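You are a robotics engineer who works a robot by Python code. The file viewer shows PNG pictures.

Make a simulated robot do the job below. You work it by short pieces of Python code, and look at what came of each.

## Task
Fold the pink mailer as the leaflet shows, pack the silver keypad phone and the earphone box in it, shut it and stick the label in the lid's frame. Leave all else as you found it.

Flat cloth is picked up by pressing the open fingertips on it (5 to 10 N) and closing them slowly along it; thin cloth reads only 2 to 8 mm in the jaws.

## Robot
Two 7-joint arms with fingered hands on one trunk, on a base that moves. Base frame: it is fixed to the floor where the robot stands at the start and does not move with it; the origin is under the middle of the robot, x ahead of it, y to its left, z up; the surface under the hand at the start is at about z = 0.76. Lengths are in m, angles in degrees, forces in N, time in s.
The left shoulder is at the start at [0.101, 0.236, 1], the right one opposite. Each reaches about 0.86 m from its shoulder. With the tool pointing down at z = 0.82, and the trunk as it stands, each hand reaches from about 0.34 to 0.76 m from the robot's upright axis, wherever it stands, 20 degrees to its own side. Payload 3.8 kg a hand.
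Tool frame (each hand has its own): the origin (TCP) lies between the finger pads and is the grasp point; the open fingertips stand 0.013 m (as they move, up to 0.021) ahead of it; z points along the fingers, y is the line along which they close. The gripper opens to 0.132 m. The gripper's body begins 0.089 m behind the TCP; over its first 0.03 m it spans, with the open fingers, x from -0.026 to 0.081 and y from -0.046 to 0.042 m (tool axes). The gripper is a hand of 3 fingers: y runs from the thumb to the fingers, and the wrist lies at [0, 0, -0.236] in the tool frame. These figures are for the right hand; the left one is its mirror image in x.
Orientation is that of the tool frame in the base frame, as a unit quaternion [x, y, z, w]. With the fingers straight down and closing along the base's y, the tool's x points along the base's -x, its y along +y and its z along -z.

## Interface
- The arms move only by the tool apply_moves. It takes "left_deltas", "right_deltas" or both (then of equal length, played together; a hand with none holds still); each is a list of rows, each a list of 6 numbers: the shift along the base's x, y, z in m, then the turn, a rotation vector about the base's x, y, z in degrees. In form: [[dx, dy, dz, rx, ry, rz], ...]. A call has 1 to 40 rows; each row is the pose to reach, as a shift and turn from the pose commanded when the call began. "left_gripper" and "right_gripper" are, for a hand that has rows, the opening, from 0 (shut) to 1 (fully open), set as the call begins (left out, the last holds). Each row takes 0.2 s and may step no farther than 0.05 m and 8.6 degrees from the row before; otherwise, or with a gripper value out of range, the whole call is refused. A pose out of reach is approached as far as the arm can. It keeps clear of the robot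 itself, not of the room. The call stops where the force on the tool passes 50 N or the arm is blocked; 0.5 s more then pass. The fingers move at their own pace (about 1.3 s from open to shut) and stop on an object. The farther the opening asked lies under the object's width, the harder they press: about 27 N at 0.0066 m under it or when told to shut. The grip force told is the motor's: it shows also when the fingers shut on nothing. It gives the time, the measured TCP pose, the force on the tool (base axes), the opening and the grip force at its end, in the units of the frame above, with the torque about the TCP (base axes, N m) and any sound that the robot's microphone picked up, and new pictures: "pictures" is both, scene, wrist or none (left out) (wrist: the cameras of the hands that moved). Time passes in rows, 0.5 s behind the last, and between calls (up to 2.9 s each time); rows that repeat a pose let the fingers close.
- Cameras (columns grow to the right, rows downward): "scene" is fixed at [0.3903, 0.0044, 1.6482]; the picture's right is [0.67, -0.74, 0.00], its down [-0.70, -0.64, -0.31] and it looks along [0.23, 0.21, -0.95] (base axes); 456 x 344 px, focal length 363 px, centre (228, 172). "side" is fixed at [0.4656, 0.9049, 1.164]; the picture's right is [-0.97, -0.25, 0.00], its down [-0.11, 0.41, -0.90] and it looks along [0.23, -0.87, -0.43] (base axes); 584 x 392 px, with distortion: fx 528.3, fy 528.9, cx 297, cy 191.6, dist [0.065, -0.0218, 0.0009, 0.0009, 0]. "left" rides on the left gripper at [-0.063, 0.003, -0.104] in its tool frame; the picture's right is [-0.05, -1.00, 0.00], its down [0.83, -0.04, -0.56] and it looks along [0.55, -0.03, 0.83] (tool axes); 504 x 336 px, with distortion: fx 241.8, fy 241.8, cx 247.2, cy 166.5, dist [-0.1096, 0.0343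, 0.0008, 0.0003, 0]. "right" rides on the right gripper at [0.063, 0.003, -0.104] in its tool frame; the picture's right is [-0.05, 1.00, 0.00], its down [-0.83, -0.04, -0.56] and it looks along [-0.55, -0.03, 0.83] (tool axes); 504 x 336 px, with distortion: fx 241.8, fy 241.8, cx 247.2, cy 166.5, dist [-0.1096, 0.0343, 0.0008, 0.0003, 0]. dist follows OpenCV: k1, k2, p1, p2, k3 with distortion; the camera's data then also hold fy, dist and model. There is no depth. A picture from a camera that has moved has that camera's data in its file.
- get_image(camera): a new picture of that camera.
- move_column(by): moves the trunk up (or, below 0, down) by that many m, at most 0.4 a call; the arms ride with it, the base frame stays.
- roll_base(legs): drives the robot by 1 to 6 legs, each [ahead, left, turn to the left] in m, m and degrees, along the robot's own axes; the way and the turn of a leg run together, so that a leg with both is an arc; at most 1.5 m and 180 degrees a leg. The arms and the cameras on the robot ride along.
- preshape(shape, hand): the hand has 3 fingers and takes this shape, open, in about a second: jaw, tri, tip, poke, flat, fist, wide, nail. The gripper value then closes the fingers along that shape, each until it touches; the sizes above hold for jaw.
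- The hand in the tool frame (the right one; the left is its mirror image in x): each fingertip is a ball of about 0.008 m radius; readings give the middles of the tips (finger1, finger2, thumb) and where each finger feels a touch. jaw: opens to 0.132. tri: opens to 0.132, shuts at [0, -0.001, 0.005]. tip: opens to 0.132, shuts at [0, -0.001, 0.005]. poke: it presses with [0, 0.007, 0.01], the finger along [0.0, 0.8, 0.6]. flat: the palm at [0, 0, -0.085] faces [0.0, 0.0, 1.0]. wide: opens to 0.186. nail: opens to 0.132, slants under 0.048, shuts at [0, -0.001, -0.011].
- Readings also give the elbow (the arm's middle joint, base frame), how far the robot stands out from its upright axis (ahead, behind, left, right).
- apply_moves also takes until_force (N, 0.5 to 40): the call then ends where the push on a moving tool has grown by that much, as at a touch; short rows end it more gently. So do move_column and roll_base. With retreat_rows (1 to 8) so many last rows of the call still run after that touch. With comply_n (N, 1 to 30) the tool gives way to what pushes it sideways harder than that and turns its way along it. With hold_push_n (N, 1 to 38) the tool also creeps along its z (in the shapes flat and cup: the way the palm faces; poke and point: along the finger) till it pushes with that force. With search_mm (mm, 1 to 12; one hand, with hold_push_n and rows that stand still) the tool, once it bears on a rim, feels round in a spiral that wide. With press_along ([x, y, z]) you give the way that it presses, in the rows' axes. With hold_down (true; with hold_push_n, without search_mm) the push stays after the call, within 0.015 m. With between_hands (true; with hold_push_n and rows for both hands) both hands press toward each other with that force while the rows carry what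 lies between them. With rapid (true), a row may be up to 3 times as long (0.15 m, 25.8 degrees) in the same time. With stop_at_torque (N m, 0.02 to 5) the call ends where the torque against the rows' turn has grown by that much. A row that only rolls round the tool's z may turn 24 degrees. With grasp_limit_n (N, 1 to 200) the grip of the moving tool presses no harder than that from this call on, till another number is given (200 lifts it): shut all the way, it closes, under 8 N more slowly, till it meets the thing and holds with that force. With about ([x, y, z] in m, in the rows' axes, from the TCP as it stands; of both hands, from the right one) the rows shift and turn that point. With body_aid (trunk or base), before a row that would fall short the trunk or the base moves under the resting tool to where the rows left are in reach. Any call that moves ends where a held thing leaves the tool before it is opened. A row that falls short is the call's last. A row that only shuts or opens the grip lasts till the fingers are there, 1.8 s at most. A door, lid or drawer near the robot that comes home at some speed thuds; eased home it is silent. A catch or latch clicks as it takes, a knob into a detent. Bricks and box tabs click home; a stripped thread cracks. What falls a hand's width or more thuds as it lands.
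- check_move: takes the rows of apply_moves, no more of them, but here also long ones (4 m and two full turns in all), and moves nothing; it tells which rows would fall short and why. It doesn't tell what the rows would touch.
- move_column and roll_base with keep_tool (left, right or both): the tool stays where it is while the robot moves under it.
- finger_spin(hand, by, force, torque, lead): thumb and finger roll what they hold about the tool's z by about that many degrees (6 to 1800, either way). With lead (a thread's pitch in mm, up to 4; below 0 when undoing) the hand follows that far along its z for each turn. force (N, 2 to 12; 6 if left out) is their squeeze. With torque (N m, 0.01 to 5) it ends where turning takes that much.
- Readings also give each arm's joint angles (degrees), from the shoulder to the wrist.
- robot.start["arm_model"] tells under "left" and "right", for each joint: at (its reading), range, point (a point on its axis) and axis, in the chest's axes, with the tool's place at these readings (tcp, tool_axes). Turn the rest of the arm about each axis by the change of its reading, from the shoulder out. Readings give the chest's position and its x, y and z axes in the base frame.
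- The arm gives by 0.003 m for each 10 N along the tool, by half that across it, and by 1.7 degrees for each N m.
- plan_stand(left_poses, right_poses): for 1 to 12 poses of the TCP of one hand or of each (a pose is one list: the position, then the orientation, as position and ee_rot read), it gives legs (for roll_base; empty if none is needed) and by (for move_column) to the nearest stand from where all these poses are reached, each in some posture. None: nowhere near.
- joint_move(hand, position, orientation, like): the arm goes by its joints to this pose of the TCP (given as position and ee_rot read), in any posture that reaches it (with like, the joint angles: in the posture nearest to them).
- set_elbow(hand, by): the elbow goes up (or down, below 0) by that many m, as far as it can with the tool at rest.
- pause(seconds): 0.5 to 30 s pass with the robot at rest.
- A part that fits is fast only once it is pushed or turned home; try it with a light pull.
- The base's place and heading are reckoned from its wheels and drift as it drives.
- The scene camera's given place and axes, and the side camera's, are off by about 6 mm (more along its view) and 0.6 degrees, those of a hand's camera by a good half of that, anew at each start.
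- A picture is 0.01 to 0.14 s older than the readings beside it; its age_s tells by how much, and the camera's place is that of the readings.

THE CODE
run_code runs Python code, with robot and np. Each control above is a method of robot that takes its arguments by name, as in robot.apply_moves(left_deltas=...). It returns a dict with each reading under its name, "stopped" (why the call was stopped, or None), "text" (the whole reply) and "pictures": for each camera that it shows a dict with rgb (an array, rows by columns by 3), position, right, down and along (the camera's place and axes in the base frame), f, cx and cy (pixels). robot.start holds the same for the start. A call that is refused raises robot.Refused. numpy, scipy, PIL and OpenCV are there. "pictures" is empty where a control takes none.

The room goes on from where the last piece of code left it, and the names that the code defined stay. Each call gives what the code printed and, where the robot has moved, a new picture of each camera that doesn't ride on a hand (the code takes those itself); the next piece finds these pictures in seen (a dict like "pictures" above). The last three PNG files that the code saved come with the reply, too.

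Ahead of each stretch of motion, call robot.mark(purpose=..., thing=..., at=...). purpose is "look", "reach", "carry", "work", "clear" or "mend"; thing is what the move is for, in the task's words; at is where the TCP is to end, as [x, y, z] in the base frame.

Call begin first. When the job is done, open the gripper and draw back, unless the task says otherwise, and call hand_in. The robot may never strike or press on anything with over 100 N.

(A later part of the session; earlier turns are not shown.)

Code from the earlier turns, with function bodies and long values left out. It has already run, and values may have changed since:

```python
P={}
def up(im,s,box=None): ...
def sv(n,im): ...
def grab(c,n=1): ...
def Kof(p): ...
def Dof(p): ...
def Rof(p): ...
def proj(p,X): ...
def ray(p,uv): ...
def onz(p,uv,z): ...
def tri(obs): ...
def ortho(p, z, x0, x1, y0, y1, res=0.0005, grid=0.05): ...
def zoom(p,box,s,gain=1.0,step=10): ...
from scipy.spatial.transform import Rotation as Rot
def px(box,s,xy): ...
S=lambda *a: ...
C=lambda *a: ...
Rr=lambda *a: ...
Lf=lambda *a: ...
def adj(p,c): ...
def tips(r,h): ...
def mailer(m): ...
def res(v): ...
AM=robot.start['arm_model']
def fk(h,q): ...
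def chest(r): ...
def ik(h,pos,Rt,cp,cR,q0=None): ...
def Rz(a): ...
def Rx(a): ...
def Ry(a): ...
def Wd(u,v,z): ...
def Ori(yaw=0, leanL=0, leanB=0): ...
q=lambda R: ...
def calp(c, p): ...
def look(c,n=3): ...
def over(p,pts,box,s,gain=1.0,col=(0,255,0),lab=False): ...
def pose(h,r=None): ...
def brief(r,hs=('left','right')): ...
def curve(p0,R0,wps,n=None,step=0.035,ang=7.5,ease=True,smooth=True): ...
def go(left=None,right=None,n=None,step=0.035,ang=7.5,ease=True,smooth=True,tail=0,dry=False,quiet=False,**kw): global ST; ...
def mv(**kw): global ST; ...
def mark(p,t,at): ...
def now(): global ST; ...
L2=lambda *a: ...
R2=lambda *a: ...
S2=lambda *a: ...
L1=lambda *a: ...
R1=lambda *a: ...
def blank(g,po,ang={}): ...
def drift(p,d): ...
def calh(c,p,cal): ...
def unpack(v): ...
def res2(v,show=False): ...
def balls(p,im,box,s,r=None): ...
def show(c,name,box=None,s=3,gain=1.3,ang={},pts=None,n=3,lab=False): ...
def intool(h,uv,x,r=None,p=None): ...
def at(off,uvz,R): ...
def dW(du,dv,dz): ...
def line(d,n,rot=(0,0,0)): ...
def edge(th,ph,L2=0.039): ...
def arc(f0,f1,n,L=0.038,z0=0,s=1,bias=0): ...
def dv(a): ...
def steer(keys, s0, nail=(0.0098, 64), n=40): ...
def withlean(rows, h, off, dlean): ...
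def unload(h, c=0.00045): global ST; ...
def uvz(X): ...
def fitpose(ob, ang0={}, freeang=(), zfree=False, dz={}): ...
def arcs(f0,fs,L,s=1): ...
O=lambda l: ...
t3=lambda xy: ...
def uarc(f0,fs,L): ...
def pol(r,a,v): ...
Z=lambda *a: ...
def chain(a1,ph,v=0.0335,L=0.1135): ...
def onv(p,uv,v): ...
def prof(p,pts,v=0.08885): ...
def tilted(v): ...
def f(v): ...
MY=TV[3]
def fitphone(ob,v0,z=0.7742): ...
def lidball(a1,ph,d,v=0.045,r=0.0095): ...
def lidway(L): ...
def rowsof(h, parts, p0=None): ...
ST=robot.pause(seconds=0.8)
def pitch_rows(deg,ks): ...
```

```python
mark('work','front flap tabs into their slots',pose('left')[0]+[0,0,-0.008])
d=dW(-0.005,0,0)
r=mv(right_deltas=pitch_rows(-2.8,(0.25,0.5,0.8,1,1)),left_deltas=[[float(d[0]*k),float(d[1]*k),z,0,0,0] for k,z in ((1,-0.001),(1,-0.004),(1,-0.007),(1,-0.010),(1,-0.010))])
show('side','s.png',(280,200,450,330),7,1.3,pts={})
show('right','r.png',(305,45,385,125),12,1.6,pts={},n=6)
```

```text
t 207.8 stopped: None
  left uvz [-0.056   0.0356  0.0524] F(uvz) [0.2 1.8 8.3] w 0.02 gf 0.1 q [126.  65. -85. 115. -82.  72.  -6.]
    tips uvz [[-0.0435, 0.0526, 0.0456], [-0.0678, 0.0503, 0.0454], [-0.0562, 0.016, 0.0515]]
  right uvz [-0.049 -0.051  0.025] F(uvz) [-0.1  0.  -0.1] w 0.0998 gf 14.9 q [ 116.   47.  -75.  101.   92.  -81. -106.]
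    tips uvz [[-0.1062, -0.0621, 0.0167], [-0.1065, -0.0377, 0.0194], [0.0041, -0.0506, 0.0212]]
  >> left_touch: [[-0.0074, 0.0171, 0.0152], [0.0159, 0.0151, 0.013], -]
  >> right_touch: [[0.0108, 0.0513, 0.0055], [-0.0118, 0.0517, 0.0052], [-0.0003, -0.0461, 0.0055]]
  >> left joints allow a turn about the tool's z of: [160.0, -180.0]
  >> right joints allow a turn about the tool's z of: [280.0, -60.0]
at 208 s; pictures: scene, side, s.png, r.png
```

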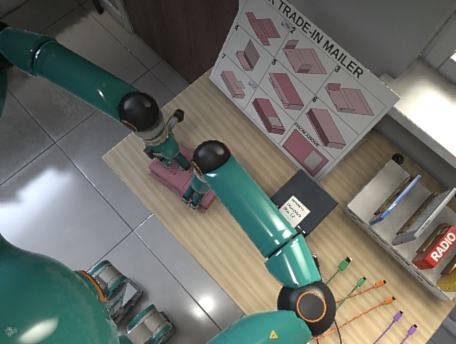

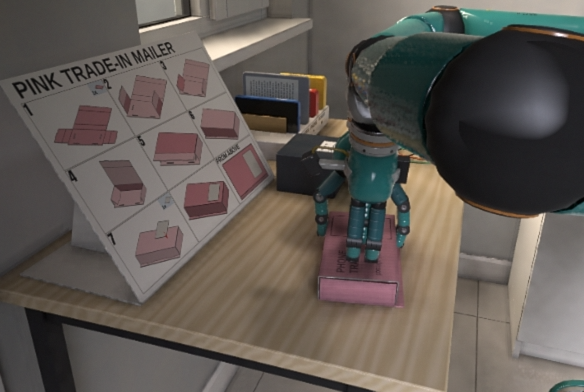

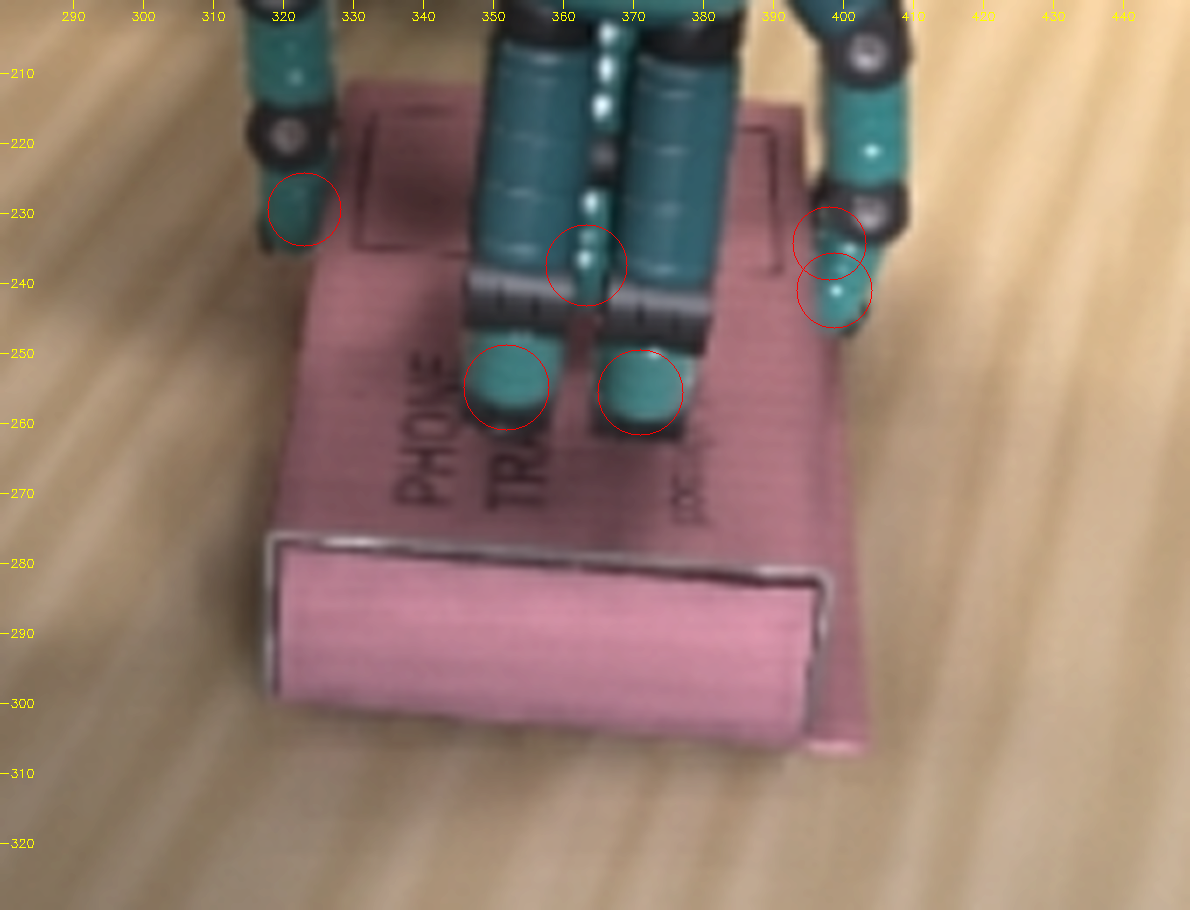

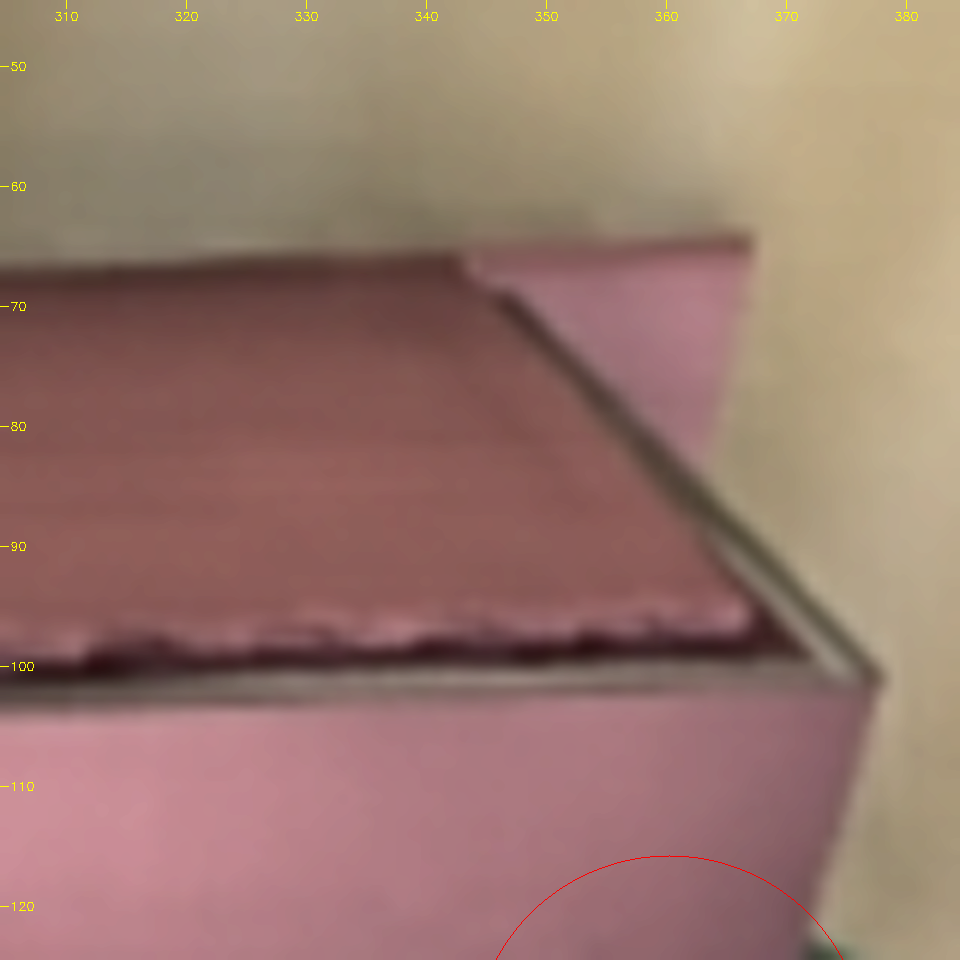

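```python
r=mv(right_deltas=[[0.]*6]*2,right_gripper=0.79)
show('side','s.png',(280,200,450,330),7,1.3,pts={})
show('right','r.png',(305,45,385,125),12,1.6,pts={},n=6)
```

```text
t 208.6 stopped: None
  left uvz [-0.056   0.0356  0.0524] F(uvz) [0.4 0.9 8.7] w 0.0202 gf 0.1 q [126.  65. -85. 115. -82.  72.  -6.]
    tips uvz [[-0.0435, 0.0526, 0.0456], [-0.0678, 0.0503, 0.0454], [-0.0562, 0.016, 0.0514]]
  right uvz [-0.0489 -0.0508  0.0251] F(uvz) [ 0.3 -0.  -0.5] w 0.1025 gf 0.1 q [ 117.   47.  -75.  100.   93.  -81. -106.]
    tips uvz [[-0.1077, -0.061, 0.0159], [-0.1082, -0.0385, 0.0199], [0.0061, -0.0504, 0.0214]]
  >> left_mean force: [-0.3, 1.96, 8.47]
  >> left_touch: [-, [0.0162, 0.0151, 0.0125], -]
  >> right_mean force: [0.04, -0.29, 0.09]
  >> right joints allow a turn about the tool's z of: [280.0, -60.0]
at 209 s; pictures: scene, side, s.png, r.png
```

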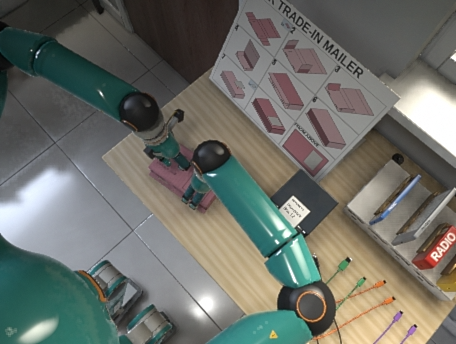

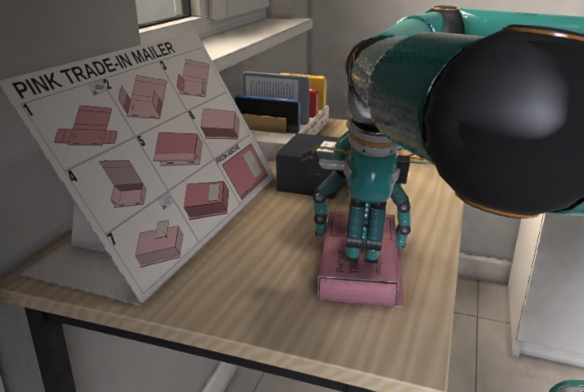

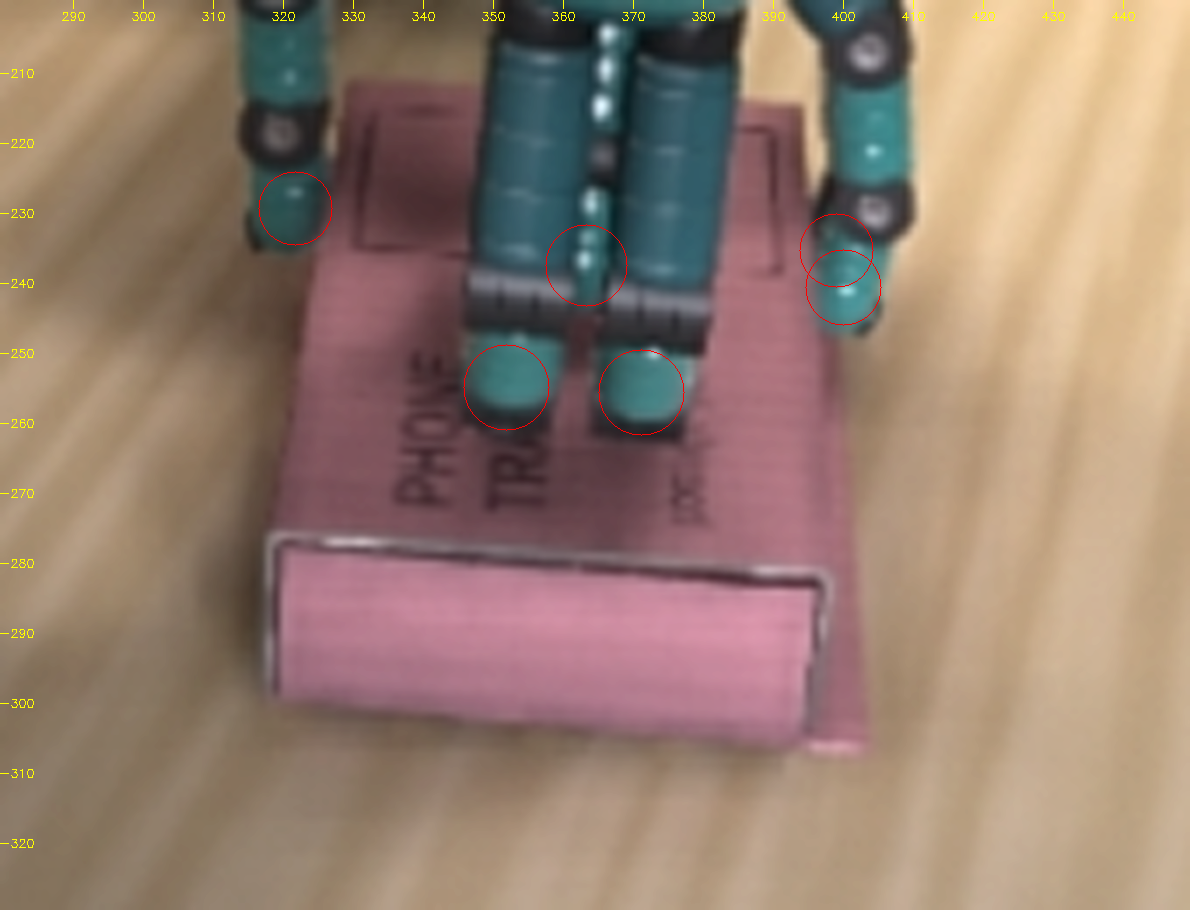

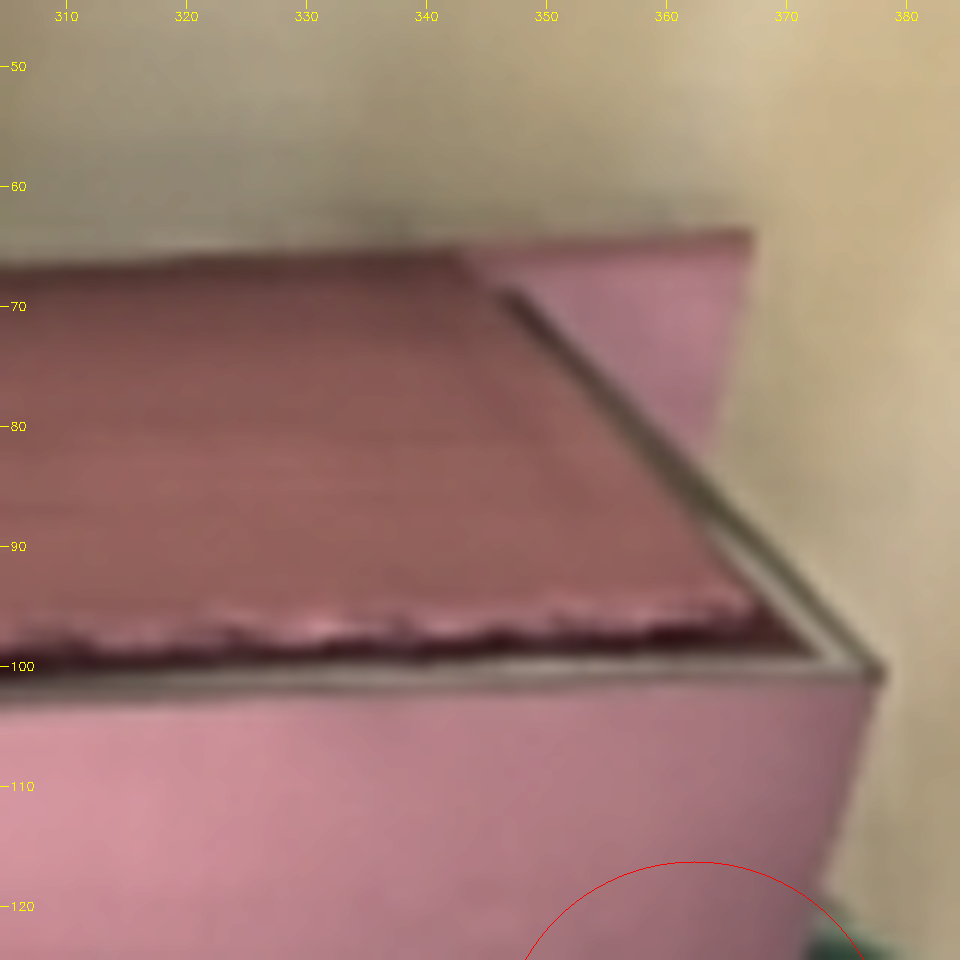

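```python
r=mv(left_deltas=[[0,0,0.0018,0,0,0],[0,0,0.0032,0,0,0]])
show('side','s.png',(280,200,450,330),7,1.3,pts={})
show('right','r.png',(305,45,385,125),12,1.6,pts={},n=6)
```

```text
t 209.4 stopped: None
  left uvz [-0.0562  0.0337  0.0533] F(uvz) [ 0.5 -0.8  5.9] w 0.0199 gf 0.2 q [126.  65. -85. 115. -82.  72.  -6.]
    tips uvz [[-0.0437, 0.0507, 0.0464], [-0.0672, 0.0496, 0.0451], [-0.0564, 0.0141, 0.0523]]
  right uvz [-0.0489 -0.0508  0.0251] F(uvz) [-0.5  0.4 -0.3] w 0.1025 gf 0.0 q [ 117.   47.  -75.  101.   92.  -81. -106.]
    tips uvz [[-0.1085, -0.0609, 0.0163], [-0.1082, -0.0385, 0.0196], [0.0061, -0.0504, 0.0217]]
  >> left_touch: [-, [0.0159, 0.0165, 0.0137], -]
  >> left joints allow a turn about the tool's z of: [160.0, -180.0]
at 209 s; pictures: scene, side, s.png, r.png
```

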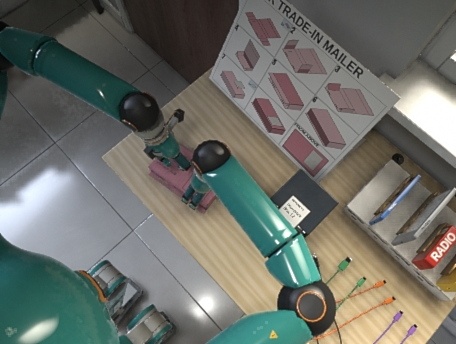

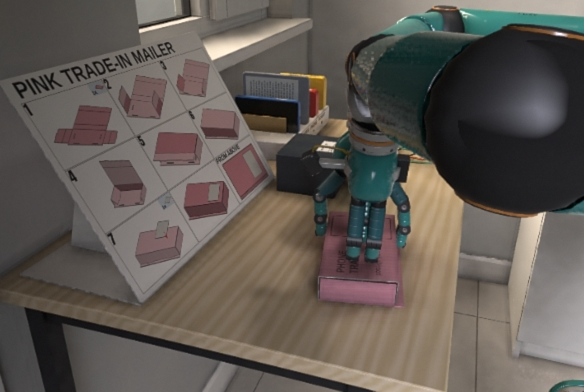

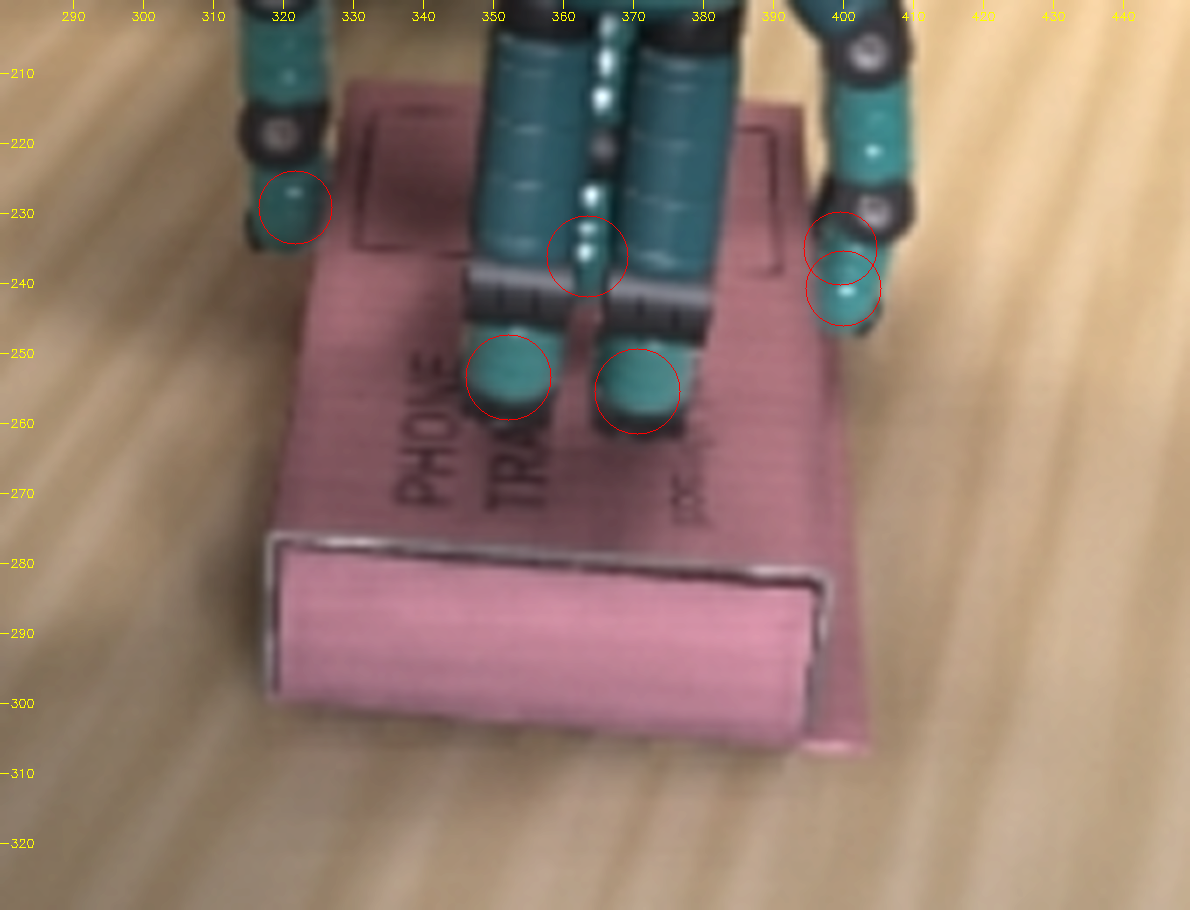

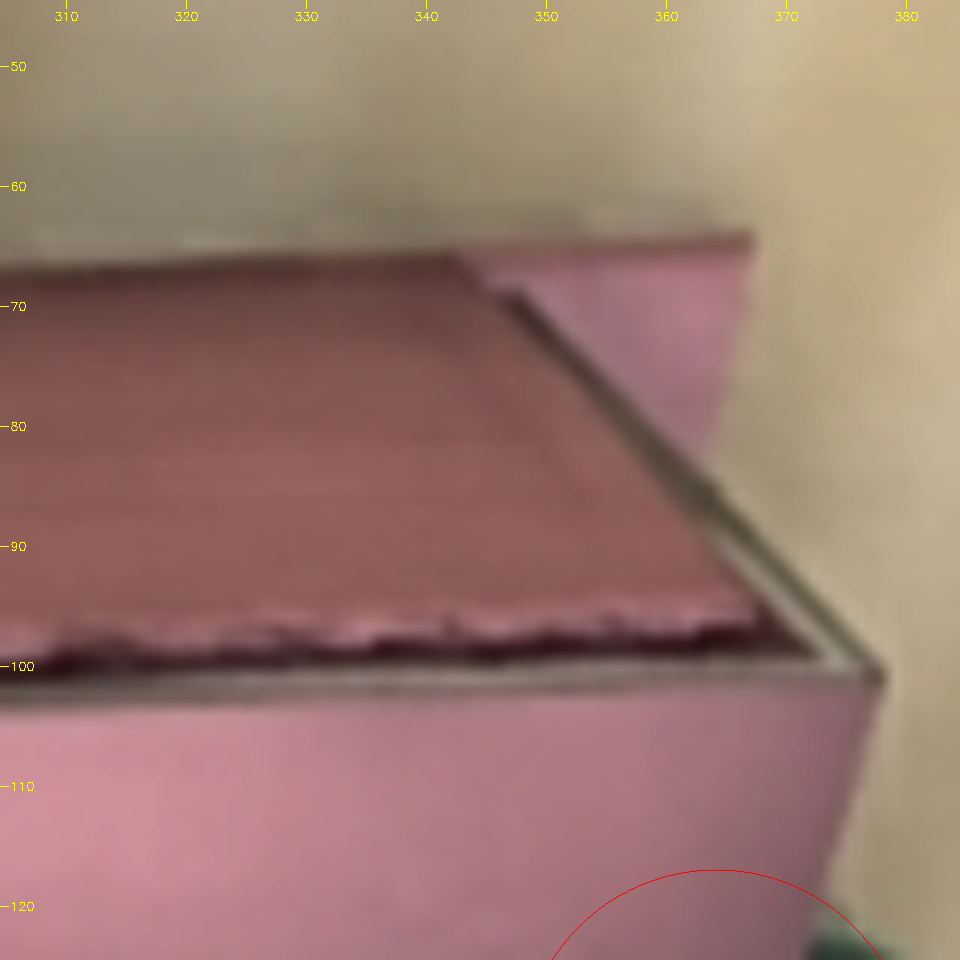

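```python
r=mv(left_deltas=[[0,0,0.0015,0,0,0],[0,0,0.0026,0,0,0]])
show('side','s.png',(280,200,450,330),7,1.3,pts={})
show('right','r.png',(305,45,385,125),12,1.6,pts={},n=6)
```

```text
t 210.0 stopped: None
  left uvz [-0.0562  0.0341  0.0547] F(uvz) [-0.8 -1.1  1.5] w 0.0199 gf 0.1 q [126.  65. -85. 115. -81.  72.  -6.]
    tips uvz [[-0.0437, 0.0511, 0.0478], [-0.0675, 0.0527, 0.0447], [-0.0564, 0.0145, 0.0537]]
  right uvz [-0.0488 -0.0508  0.025 ] F(uvz) [ 0.1  0.1 -0.1] w 0.1029 gf 0.1 q [ 117.   47.  -75.  101.   92.  -81. -106.]
    tips uvz [[-0.1085, -0.0608, 0.0165], [-0.1081, -0.0383, 0.0198], [0.0062, -0.0505, 0.0213]]
  >> left_touch: [-, [0.0155, 0.0193, 0.015], -]
  >> right_touch: [[0.0106, 0.0532, 0.0072], [-0.0129, 0.0528, 0.0058], [0.0003, -0.0469, 0.0044]]
  >> left joints allow a turn about the tool's z of: [160.0, -180.0]
  >> heard: click, click
at 210 s; pictures: scene, side, s.png, r.png
```

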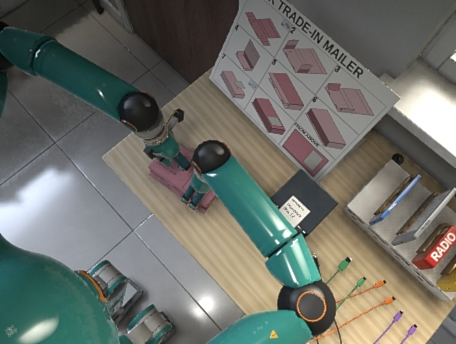

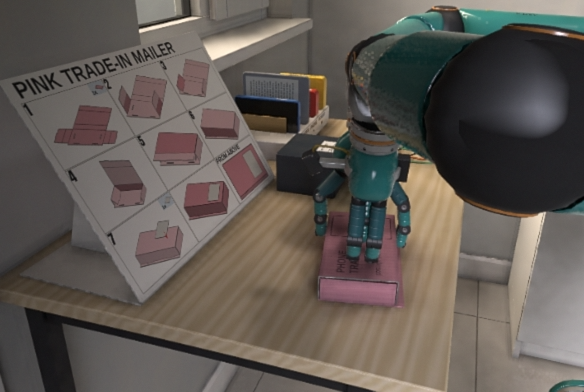

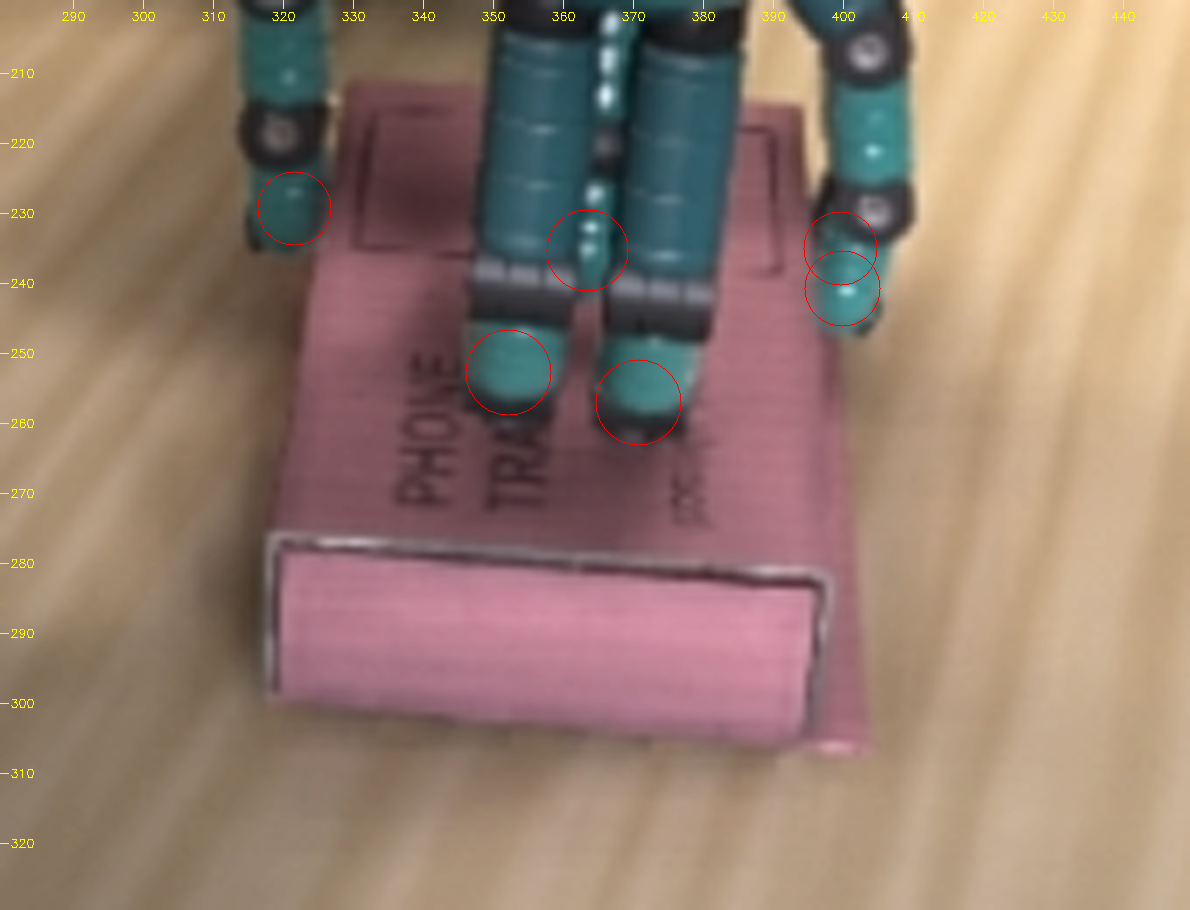

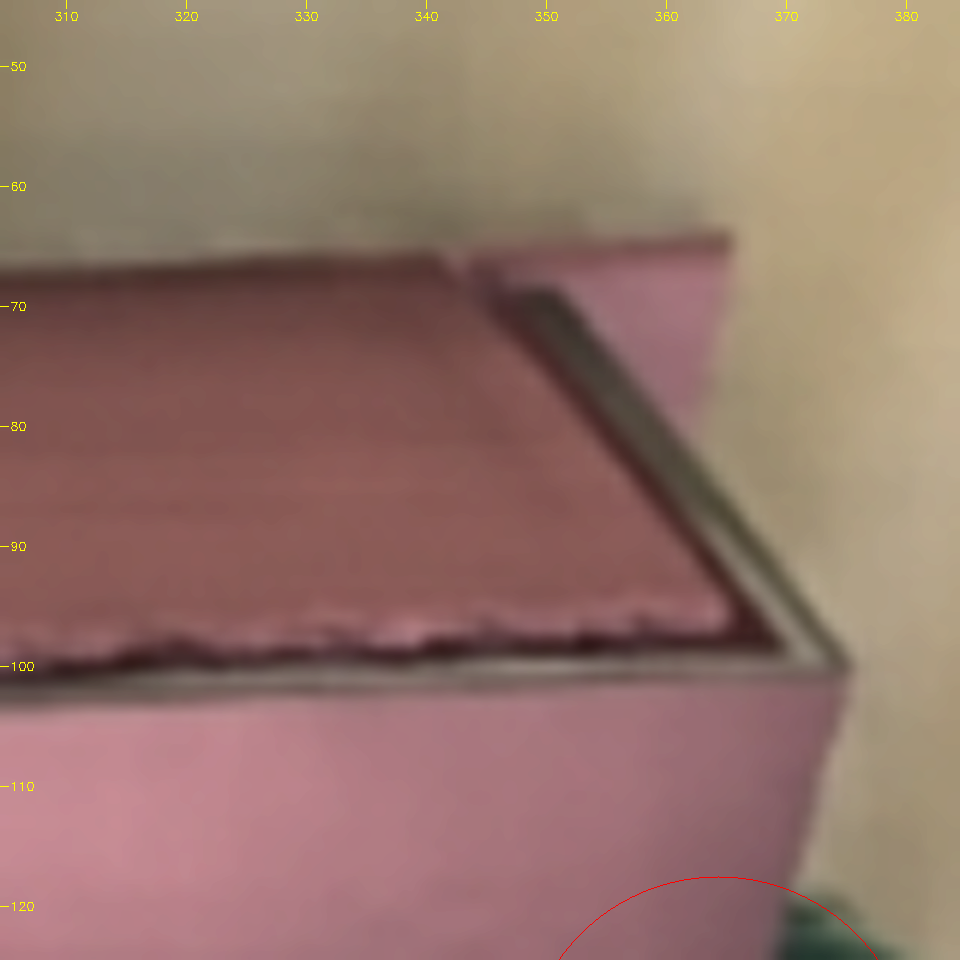

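```python
show('right','r.png',(100,50,390,250),4,1.3,pts={},n=6)
show('side','s.png',(300,125,380,175),14,1.0,pts={},n=6)
show('scene','c.png',(260,180,330,245),14,0.9,pts={},n=6)
```

```text
at 210 s; pictures: r.png, s.png, c.png
```

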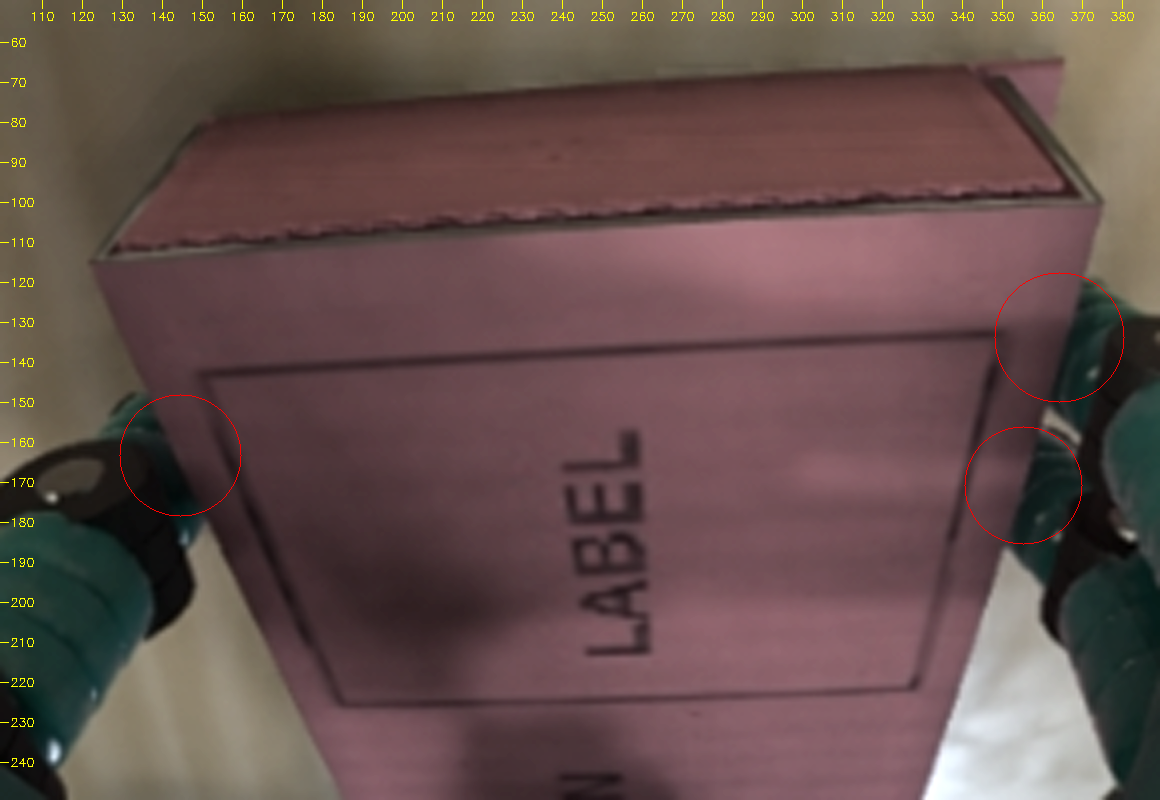

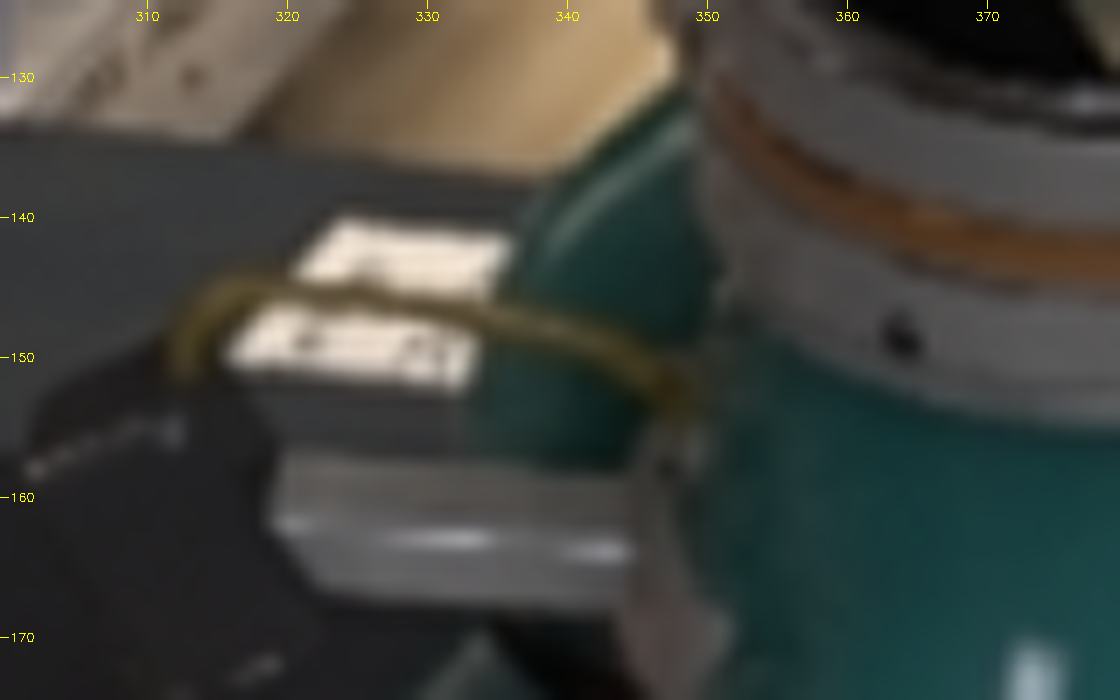

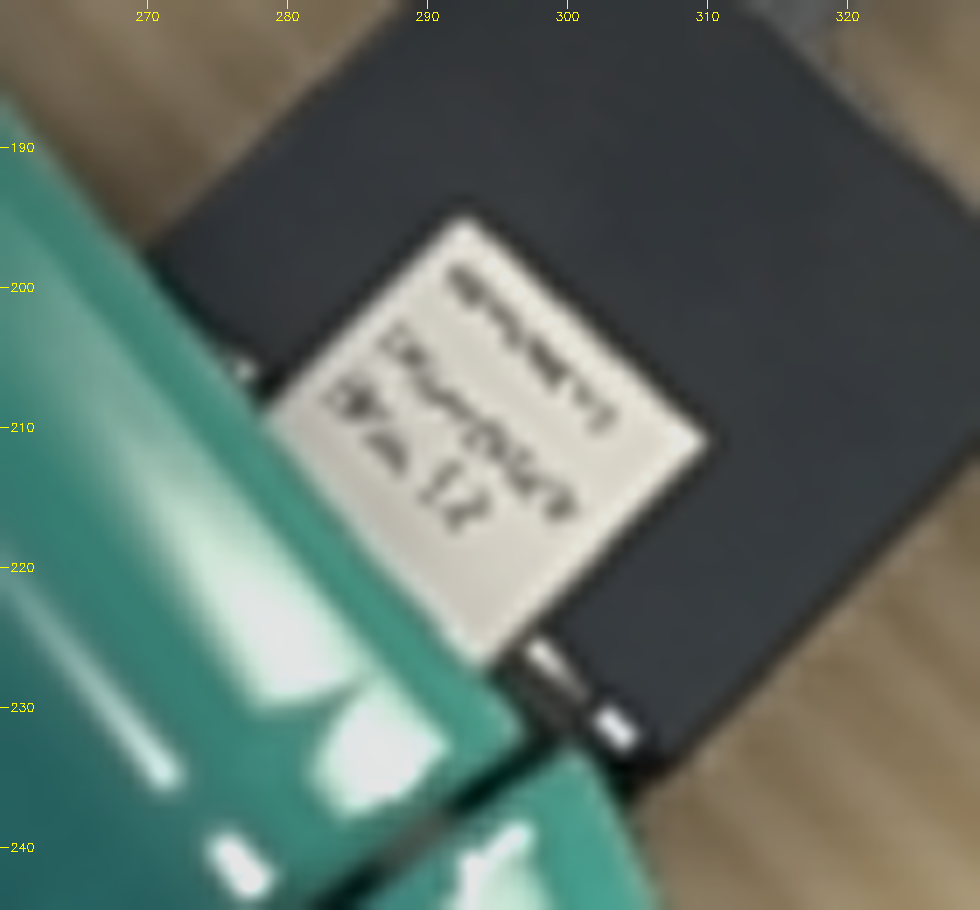

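```python
ZL=0.7612+0.036
fr=[(150.3,143),(349,133),(329,221.5),(185,226)]; ed=[(122,114.5),(375.3,100)]
for uv in fr+ed: print(np.round(np.ravel(uvz(np.ravel(onz(P['right'],uv,ZL)))),4))
print('side',[np.round(np.ravel(uvz(np.ravel(onz(P['side'],uv,ZL)))),4).tolist() for uv in [(317.7,275.5),(398.2,281.3),(394.2,214.5),(329,211),(330.5,235),(391,238.5),(390,218),(333,215.5)]])
for uv,uv2 in [((122,114.5),(329,211)),((375.3,100),(394.2,214.5)),((349,133),(390,218)),((329,221.5),(391,238.5)),((185,226),(330.5,235))]:
    t=tri([(P['right'],uv),(P['side'],uv2)]); print(np.round(np.ravel(uvz(t[0])),4),t[1])
def HR(psi,pitch,roll=0):
    # tool z forward (world yaw psi), pitched down by pitch; fingers below, thumb above, camera on the right
    return Rz(psi)@Ry(pitch)@Rx(roll)@np.array([[0,0,1],[-1,0,0],[0,-1,0.]])
print(HR(0,90).round(2),np.linalg.det(HR(0,0)))
ch=chest(ST); q0=np.array(ST['right_joint angles'])
```

```text
[-0.0095 -0.0741  0.036 ]
[-0.0913 -0.075   0.036 ]
[-0.0936 -0.0147  0.036 ]
[-0.0104 -0.014   0.036 ]
[-0.0025 -0.0882  0.036 ]
[-0.0982 -0.0894  0.036 ]
side [[-0.0043, 0.0916, 0.036], [-0.1017, 0.0881, 0.036], [-0.0995, -0.0874, 0.036], [-0.0013, -0.0831, 0.036], [-0.0105, -0.0103, 0.036], [-0.0941, -0.0141, 0.036], [-0.0931, -0.075, 0.036], [-0.0086, -0.0694, 0.036]]
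[-0.001  -0.0871  0.0339] [array([-0.2,  0. ]), array([0., 0.])]
[-0.0992 -0.0889  0.035 ] [array([1.2, 0. ]), array([-0.3,  0.1])]
[-0.0924 -0.0748  0.0358] [array([2.2, 0.1]), array([-0.5,  0.2])]
[-0.0939 -0.0143  0.0358] [array([0.4, 0. ]), array([-0.1,  0. ])]
[-0.0101 -0.0124  0.0349] [array([ 0.4, -0.1]), array([-0.2, -0.1])]
[[ 0. -1.  0.]
 [-1.  0.  0.]
 [ 0. -0. -1.]] 1.0
at 210 s; pictures: none, as the robot has not moved
```

```python
LP=np.array([0.5948,0.0166,0.834]); LY=-3.7
FC=Wd(-0.0518,-0.044,0.0352); FY=np.degrees(MY)+1.4
def place(Rg,al,dp=0.069,lift=0.0,FC=FC,FY=FY):
    # Rg: tool orientation in the label's frame; label tilted by al about its far edge
    Rl=Rz(FY)@Ry(al); far=FC+Rz(FY)@np.array([0.039,0,0])+[0,0,lift]
    pin=far-Rl@np.array([dp,0,0]); R=Rl@Rg
    return pin-R@np.array([0,0,0.005]),R
print(AM['right']['range'])
for dx in (0,0.1,0.18):
  for psi in (0,15,30,45):
    Rg=HR(psi,0); R=Rz(LY)@Rg; p=LP-R@np.array([0,0,0.005])
    cp=ch[0]-np.array([dx,0,0])
    a=ik('right',p-R[:,2]*0.05,R,cp,ch[1],q0); b=ik('right',p,R,cp,ch[1],a[0]); c=ik('right',*place(Rg,30),cp,ch[1],b[0]); pp,RR=place(Rg,30); d=ik('right',pp-RR[:,2]*0.06,RR,cp,ch[1],c[0])
    print(dx,psi,a,b,c,d)
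def P7(p,R): return [float(x) for x in list(p)+list(Rot.from_matrix(R).as_quat())]
for psi in (0,20,35):
    Rg=HR(psi,0); R=Rz(LY)@Rg; p=LP-R@np.array([0,0,0.005]); pp,RR=place(Rg,30)
    s=robot.plan_stand(right_poses=[P7(p-R[:,2]*0.05,R),P7(p,R),P7(pp,RR),P7(pp-RR[:,2]*0.06,RR)],left_poses=[P7(Wd(-0.01,-0.045,0.05),Ori(0,5,-10))]); print(psi,s['text'])
```

```text
[[-66.0, 170.0], [-23.0, 147.0], [-147.0, 147.0], [2.0, 144.0], [-164.0, 164.0], [-115.0, 115.0], [-172.0, 172.0]]
0 0 (array([  92.,   64., -107.,  144.,  -41., -115.,  -70.]), np.float64(14.9)) (array([ 69.,  68., -72., 141., -38., -94., -83.]), np.float64(0.1)) (array([  53.,   -1.,  -39.,  137.,  -33., -105., -154.]), np.float64(0.0)) (array([  44.,  -15.,  -44.,  144.,  -48., -106., -170.]), np.float64(0.6))
0 15 (array([  11.,   25.,   -2.,  144.,   -7.,  -31., -153.]), np.float64(7.1)) (array([  24.,   48.,  -16.,  139.,  -28.,  -43., -117.]), np.float64(0.0)) (array([  58.,   20.,  -37.,  144.,   -3.,  -99., -136.]), np.float64(0.1)) (array([  46.,  -13.,  -30.,  144.,  -24., -102., -172.]), np.float64(45.1))
0 30 (array([ 22.,  91., -30., 140., -63., -43., -54.]), np.float64(0.1)) (array([ 23.,  69., -16., 134., -38., -26., -87.]), np.float64(0.0)) (array([  56.,   35.,  -30.,  144.,   19.,  -77., -133.]), np.float64(0.1)) (array([  47.,    2.,   -5.,  144.,   24.,  -96., -172.]), np.float64(49.8))
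0 45 (array([  8.,  61.,   8., 127., -41.,  11., -82.]), np.float64(0.0)) (array([ 20.,  62.,  -2., 124., -69.,   6., -55.]), np.float64(0.0)) (array([  76.,   70.,  -57.,  139.,   20.,  -36., -102.]), np.float64(0.1)) (array([  41.,   28.,   -1.,  144.,   54.,  -73., -164.]), np.float64(7.8))
0.1 0 (array([ 62.,  63., -56., 132., -35., -83., -89.]), np.float64(0.0)) (array([ 57.,  55., -43., 123., -33., -71., -97.]), np.float64(0.0)) (array([ 98.,  40., -67., 124.,  15., -98., -95.]), np.float64(0.1)) (array([ 137.,   43., -102.,  134.,   36.,  -92.,  -57.]), np.float64(0.0))
0.1 15 (array([ 69.,  81., -69., 132., -39., -64., -68.]), np.float64(0.0)) (array([ 64.,  73., -55., 123., -34., -55., -76.]), np.float64(0.0)) (array([ 98.,  53., -69., 128.,  18., -75., -93.]), np.float64(0.0)) (array([  79.,   46.,  -45.,  139.,   18.,  -90., -111.]), np.float64(0.0))
0.1 30 (array([ 54.,  88., -52., 125., -57., -37., -49.]), np.float64(0.0)) (array([ 54.,  77., -43., 117., -47., -29., -63.]), np.float64(0.0)) (array([  89.,   61.,  -62.,  126.,   23.,  -50., -101.]), np.float64(0.0)) (array([  67.,   56.,  -33.,  137.,   33.,  -62., -122.]), np.float64(0.0))
0.1 45 (array([ 29.,  61.,  -3., 110., -51.,  15., -71.]), np.float64(0.0)) (array([ 40.,  60., -12., 106., -59.,  12., -63.]), np.float64(0.0)) (array([  64.,   48.,  -28.,  118., -126.,   44.,   28.]), np.float64(0.0)) (array([  54.,   48.,  -14.,  126., -119.,   53.,   22.]), np.float64(0.0))
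0.18 0 (array([ 81.,  65., -71., 118., -27., -78., -77.]), np.float64(0.0)) (array([ 76.,  59., -59., 107., -27., -67., -83.]), np.float64(0.0)) (array([113.,  45., -82., 109.,  24., -79., -86.]), np.float64(0.0)) (array([127.,  48., -94., 121.,  31., -83., -73.]), np.float64(0.0))
0.18 15 (array([ 76.,  76., -69., 117., -35., -54., -67.]), np.float64(0.0)) (array([ 76.,  69., -62., 107., -33., -47., -71.]), np.float64(0.0)) (array([106.,  54., -76., 112.,  23., -59., -93.]), np.float64(0.0)) (array([105.,  60., -72., 125.,  25., -67., -93.]), np.float64(0.0))
0.18 30 (array([ 72.,  82., -65., 109., -59., -32., -42.]), np.float64(0.0)) (array([ 73.,  73., -58., 100., -55., -25., -48.]), np.float64(0.0)) (array([105.,  61., -79., 110.,  25., -34., -95.]), np.float64(0.0)) (array([103.,  71., -75., 121.,  28., -37., -96.]), np.float64(0.0))
0.18 45 (array([ 47.,  62., -16.,  94., -33.,  17., -86.]), np.float64(0.0)) (array([ 55.,  56., -19.,  87., -47.,  18., -75.]), np.float64(0.0)) (array([  83.,   56.,  -49.,  100., -111.,   26.,   24.]), np.float64(0.0)) (array([  77.,   65.,  -43.,  110., -106.,   27.,   23.]), np.float64(0.0))
0 legs: [[0.0, -0.075, 0.0]]
by: 0.0
20 legs: [[0.0, 0.0, -15.0]]
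by: 0.0
35 legs: [[0.0, 0.0, -15.0]]
by: 0.0
at 210 s; pictures: scene, side
```

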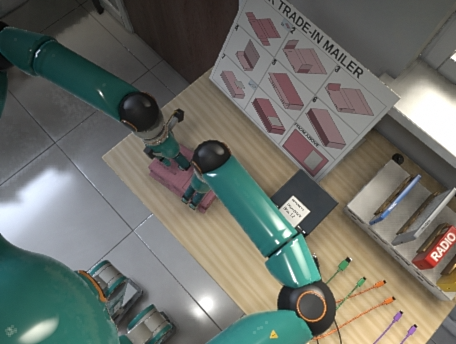

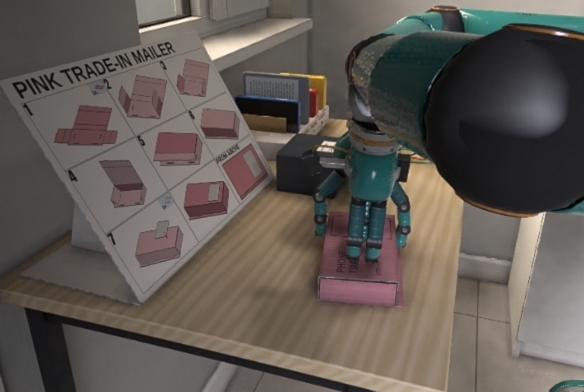

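```python
ql=np.array(ST['left_joint angles'])
for dx,dy in ((0.09,-0.05),(0.11,-0.06),(0.13,-0.07)):
  cp=ch[0]+np.array([-dx,dy,0])
  for psi in (0,10):
    Rg=HR(psi,0); R=Rz(LY)@Rg; p=LP-R@np.array([0,0,0.005])
    a=ik('right',p-R[:,2]*0.04,R,cp,ch[1],q0); b=ik('right',p,R,cp,ch[1],a[0]); pp,RR=place(Rg,30); c=ik('right',pp,RR,cp,ch[1],b[0]);  d=ik('right',pp-RR[:,2]*0.06,RR,cp,ch[1],c[0])
    print(dx,dy,psi,[(x[0].tolist(),float(x[1])) for x in (a,b,c,d)])
  print('  left',ik('left',Wd(-0.005,-0.045,0.05),Ori(0,8,-8),cp,ch[1],ql),ik('left',Wd(0.0,-0.045,0.09),Ori(0,8,-8),cp,ch[1],ql))
```

```text
0.09 -0.05 0 [([65.0, 53.0, -58.0, 130.0, -37.0, -87.0, -96.0], 0.0), ([59.0, 46.0, -45.0, 122.0, -36.0, -75.0, -103.0], 0.0), ([70.0, 6.0, -38.0, 117.0, -18.0, -100.0, -138.0], 0.0), ([64.0, -5.0, -36.0, 126.0, -29.0, -107.0, -151.0], 0.0)]
0.09 -0.05 10 [([66.0, 65.0, -62.0, 132.0, -35.0, -75.0, -86.0], 0.0), ([60.0, 57.0, -48.0, 124.0, -32.0, -65.0, -94.0], 0.0), ([96.0, 37.0, -65.0, 123.0, 14.0, -90.0, -97.0], 0.0), ([118.0, 45.0, -84.0, 134.0, 26.0, -92.0, -73.0], 0.0)]
  left (array([129.,  40., -95.,  56., -60.,  82., -45.]), np.float64(0.0)) (array([133.,  40., -97.,  52., -57.,  86., -47.]), np.float64(0.0))
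0.11 -0.06 0 [([69.0, 52.0, -60.0, 126.0, -35.0, -87.0, -94.0], 0.0), ([63.0, 45.0, -47.0, 118.0, -35.0, -75.0, -101.0], 0.0), ([75.0, 9.0, -40.0, 112.0, -13.0, -99.0, -133.0], 0.0), ([68.0, -3.0, -35.0, 121.0, -26.0, -105.0, -148.0], 0.0)]
0.11 -0.06 10 [([73.0, 64.0, -67.0, 128.0, -33.0, -76.0, -83.0], 0.0), ([68.0, 58.0, -55.0, 120.0, -31.0, -66.0, -90.0], 0.0), ([105.0, 39.0, -74.0, 118.0, 18.0, -84.0, -89.0], 0.0), ([122.0, 44.0, -88.0, 130.0, 27.0, -87.0, -72.0], 0.0)]
  left (array([129.,  37., -97.,  47., -58.,  84., -51.]), np.float64(0.0)) (array([ 133.,   36., -100.,   42.,  -54.,   88.,  -53.]), np.float64(0.0))
0.13 -0.07 0 [([71.0, 50.0, -60.0, 121.0, -33.0, -85.0, -94.0], 0.0), ([66.0, 44.0, -48.0, 114.0, -34.0, -74.0, -100.0], 0.0), ([106.0, 30.0, -72.0, 108.0, 17.0, -94.0, -92.0], 0.0), ([127.0, 34.0, -90.0, 119.0, 34.0, -95.0, -70.0], 0.1)]
0.13 -0.07 10 [([78.0, 62.0, -70.0, 124.0, -31.0, -75.0, -81.0], 0.0), ([74.0, 57.0, -60.0, 116.0, -30.0, -67.0, -86.0], 0.0), ([109.0, 39.0, -77.0, 113.0, 20.0, -79.0, -88.0], 0.0), ([123.0, 43.0, -88.0, 125.0, 27.0, -84.0, -74.0], 0.0)]
  left (array([128.,  33., -99.,  35., -56.,  87., -58.]), np.float64(0.0)) (array([ 132.,   30., -102.,   27.,  -52.,   93.,  -61.]), np.float64(0.0))
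at 210 s; pictures: none, as the robot has not moved
```

```python
pr,Rr=pose('right'); pl,Rl=pose('left')
WR=[(pr+[0,0,0.004],Rr),(pr+dW(0,-0.004,0.042),Ori(90,-7,8)),(pr+dW(0.0,-0.03,0.078),Ori(88,-4,24))]
WL=[(pl+[0,0,0.012],Rl),(pl+dW(0.012,0.0,0.05),Ori(0,9,0))]
mark('clear','pink mailer',WR[-1][0])
rr=rowsof('right',[(WR[:1],1),(WR[1:],5)]); lr=rowsof('left',[(WL,6)])
r=mv(left_deltas=lr,right_deltas=rr,right_gripper=0.9)
show('side','s.png',(280,130,450,330),5,1.3,pts={})
```

```text
t 211.7 stopped: None
  left uvz [-0.0434  0.0337  0.1044] F(uvz) [-0.3 -0.1  0.4] w 0.0209 gf 0.1 q [129.  65. -81. 109. -74.  79. -12.]
    tips uvz [[-0.0309, 0.0505, 0.0971], [-0.0555, 0.051, 0.0961], [-0.0439, 0.0141, 0.1033]]
  right uvz [-0.0474 -0.0819  0.1013] F(uvz) [-0.5  1.   0.1] w 0.1181 gf 0.0 q [126.  55. -75. 121.  78. -85. -88.]
    tips uvz [[-0.1067, -0.0892, 0.069], [-0.1075, -0.0654, 0.0701], [0.0156, -0.086, 0.1247]]
  >> left joints allow a turn about the tool's z of: [160.0, -190.0]
  >> right joints allow a turn about the tool's z of: [270.0, -80.0]
at 212 s; pictures: scene, side, s.png
```

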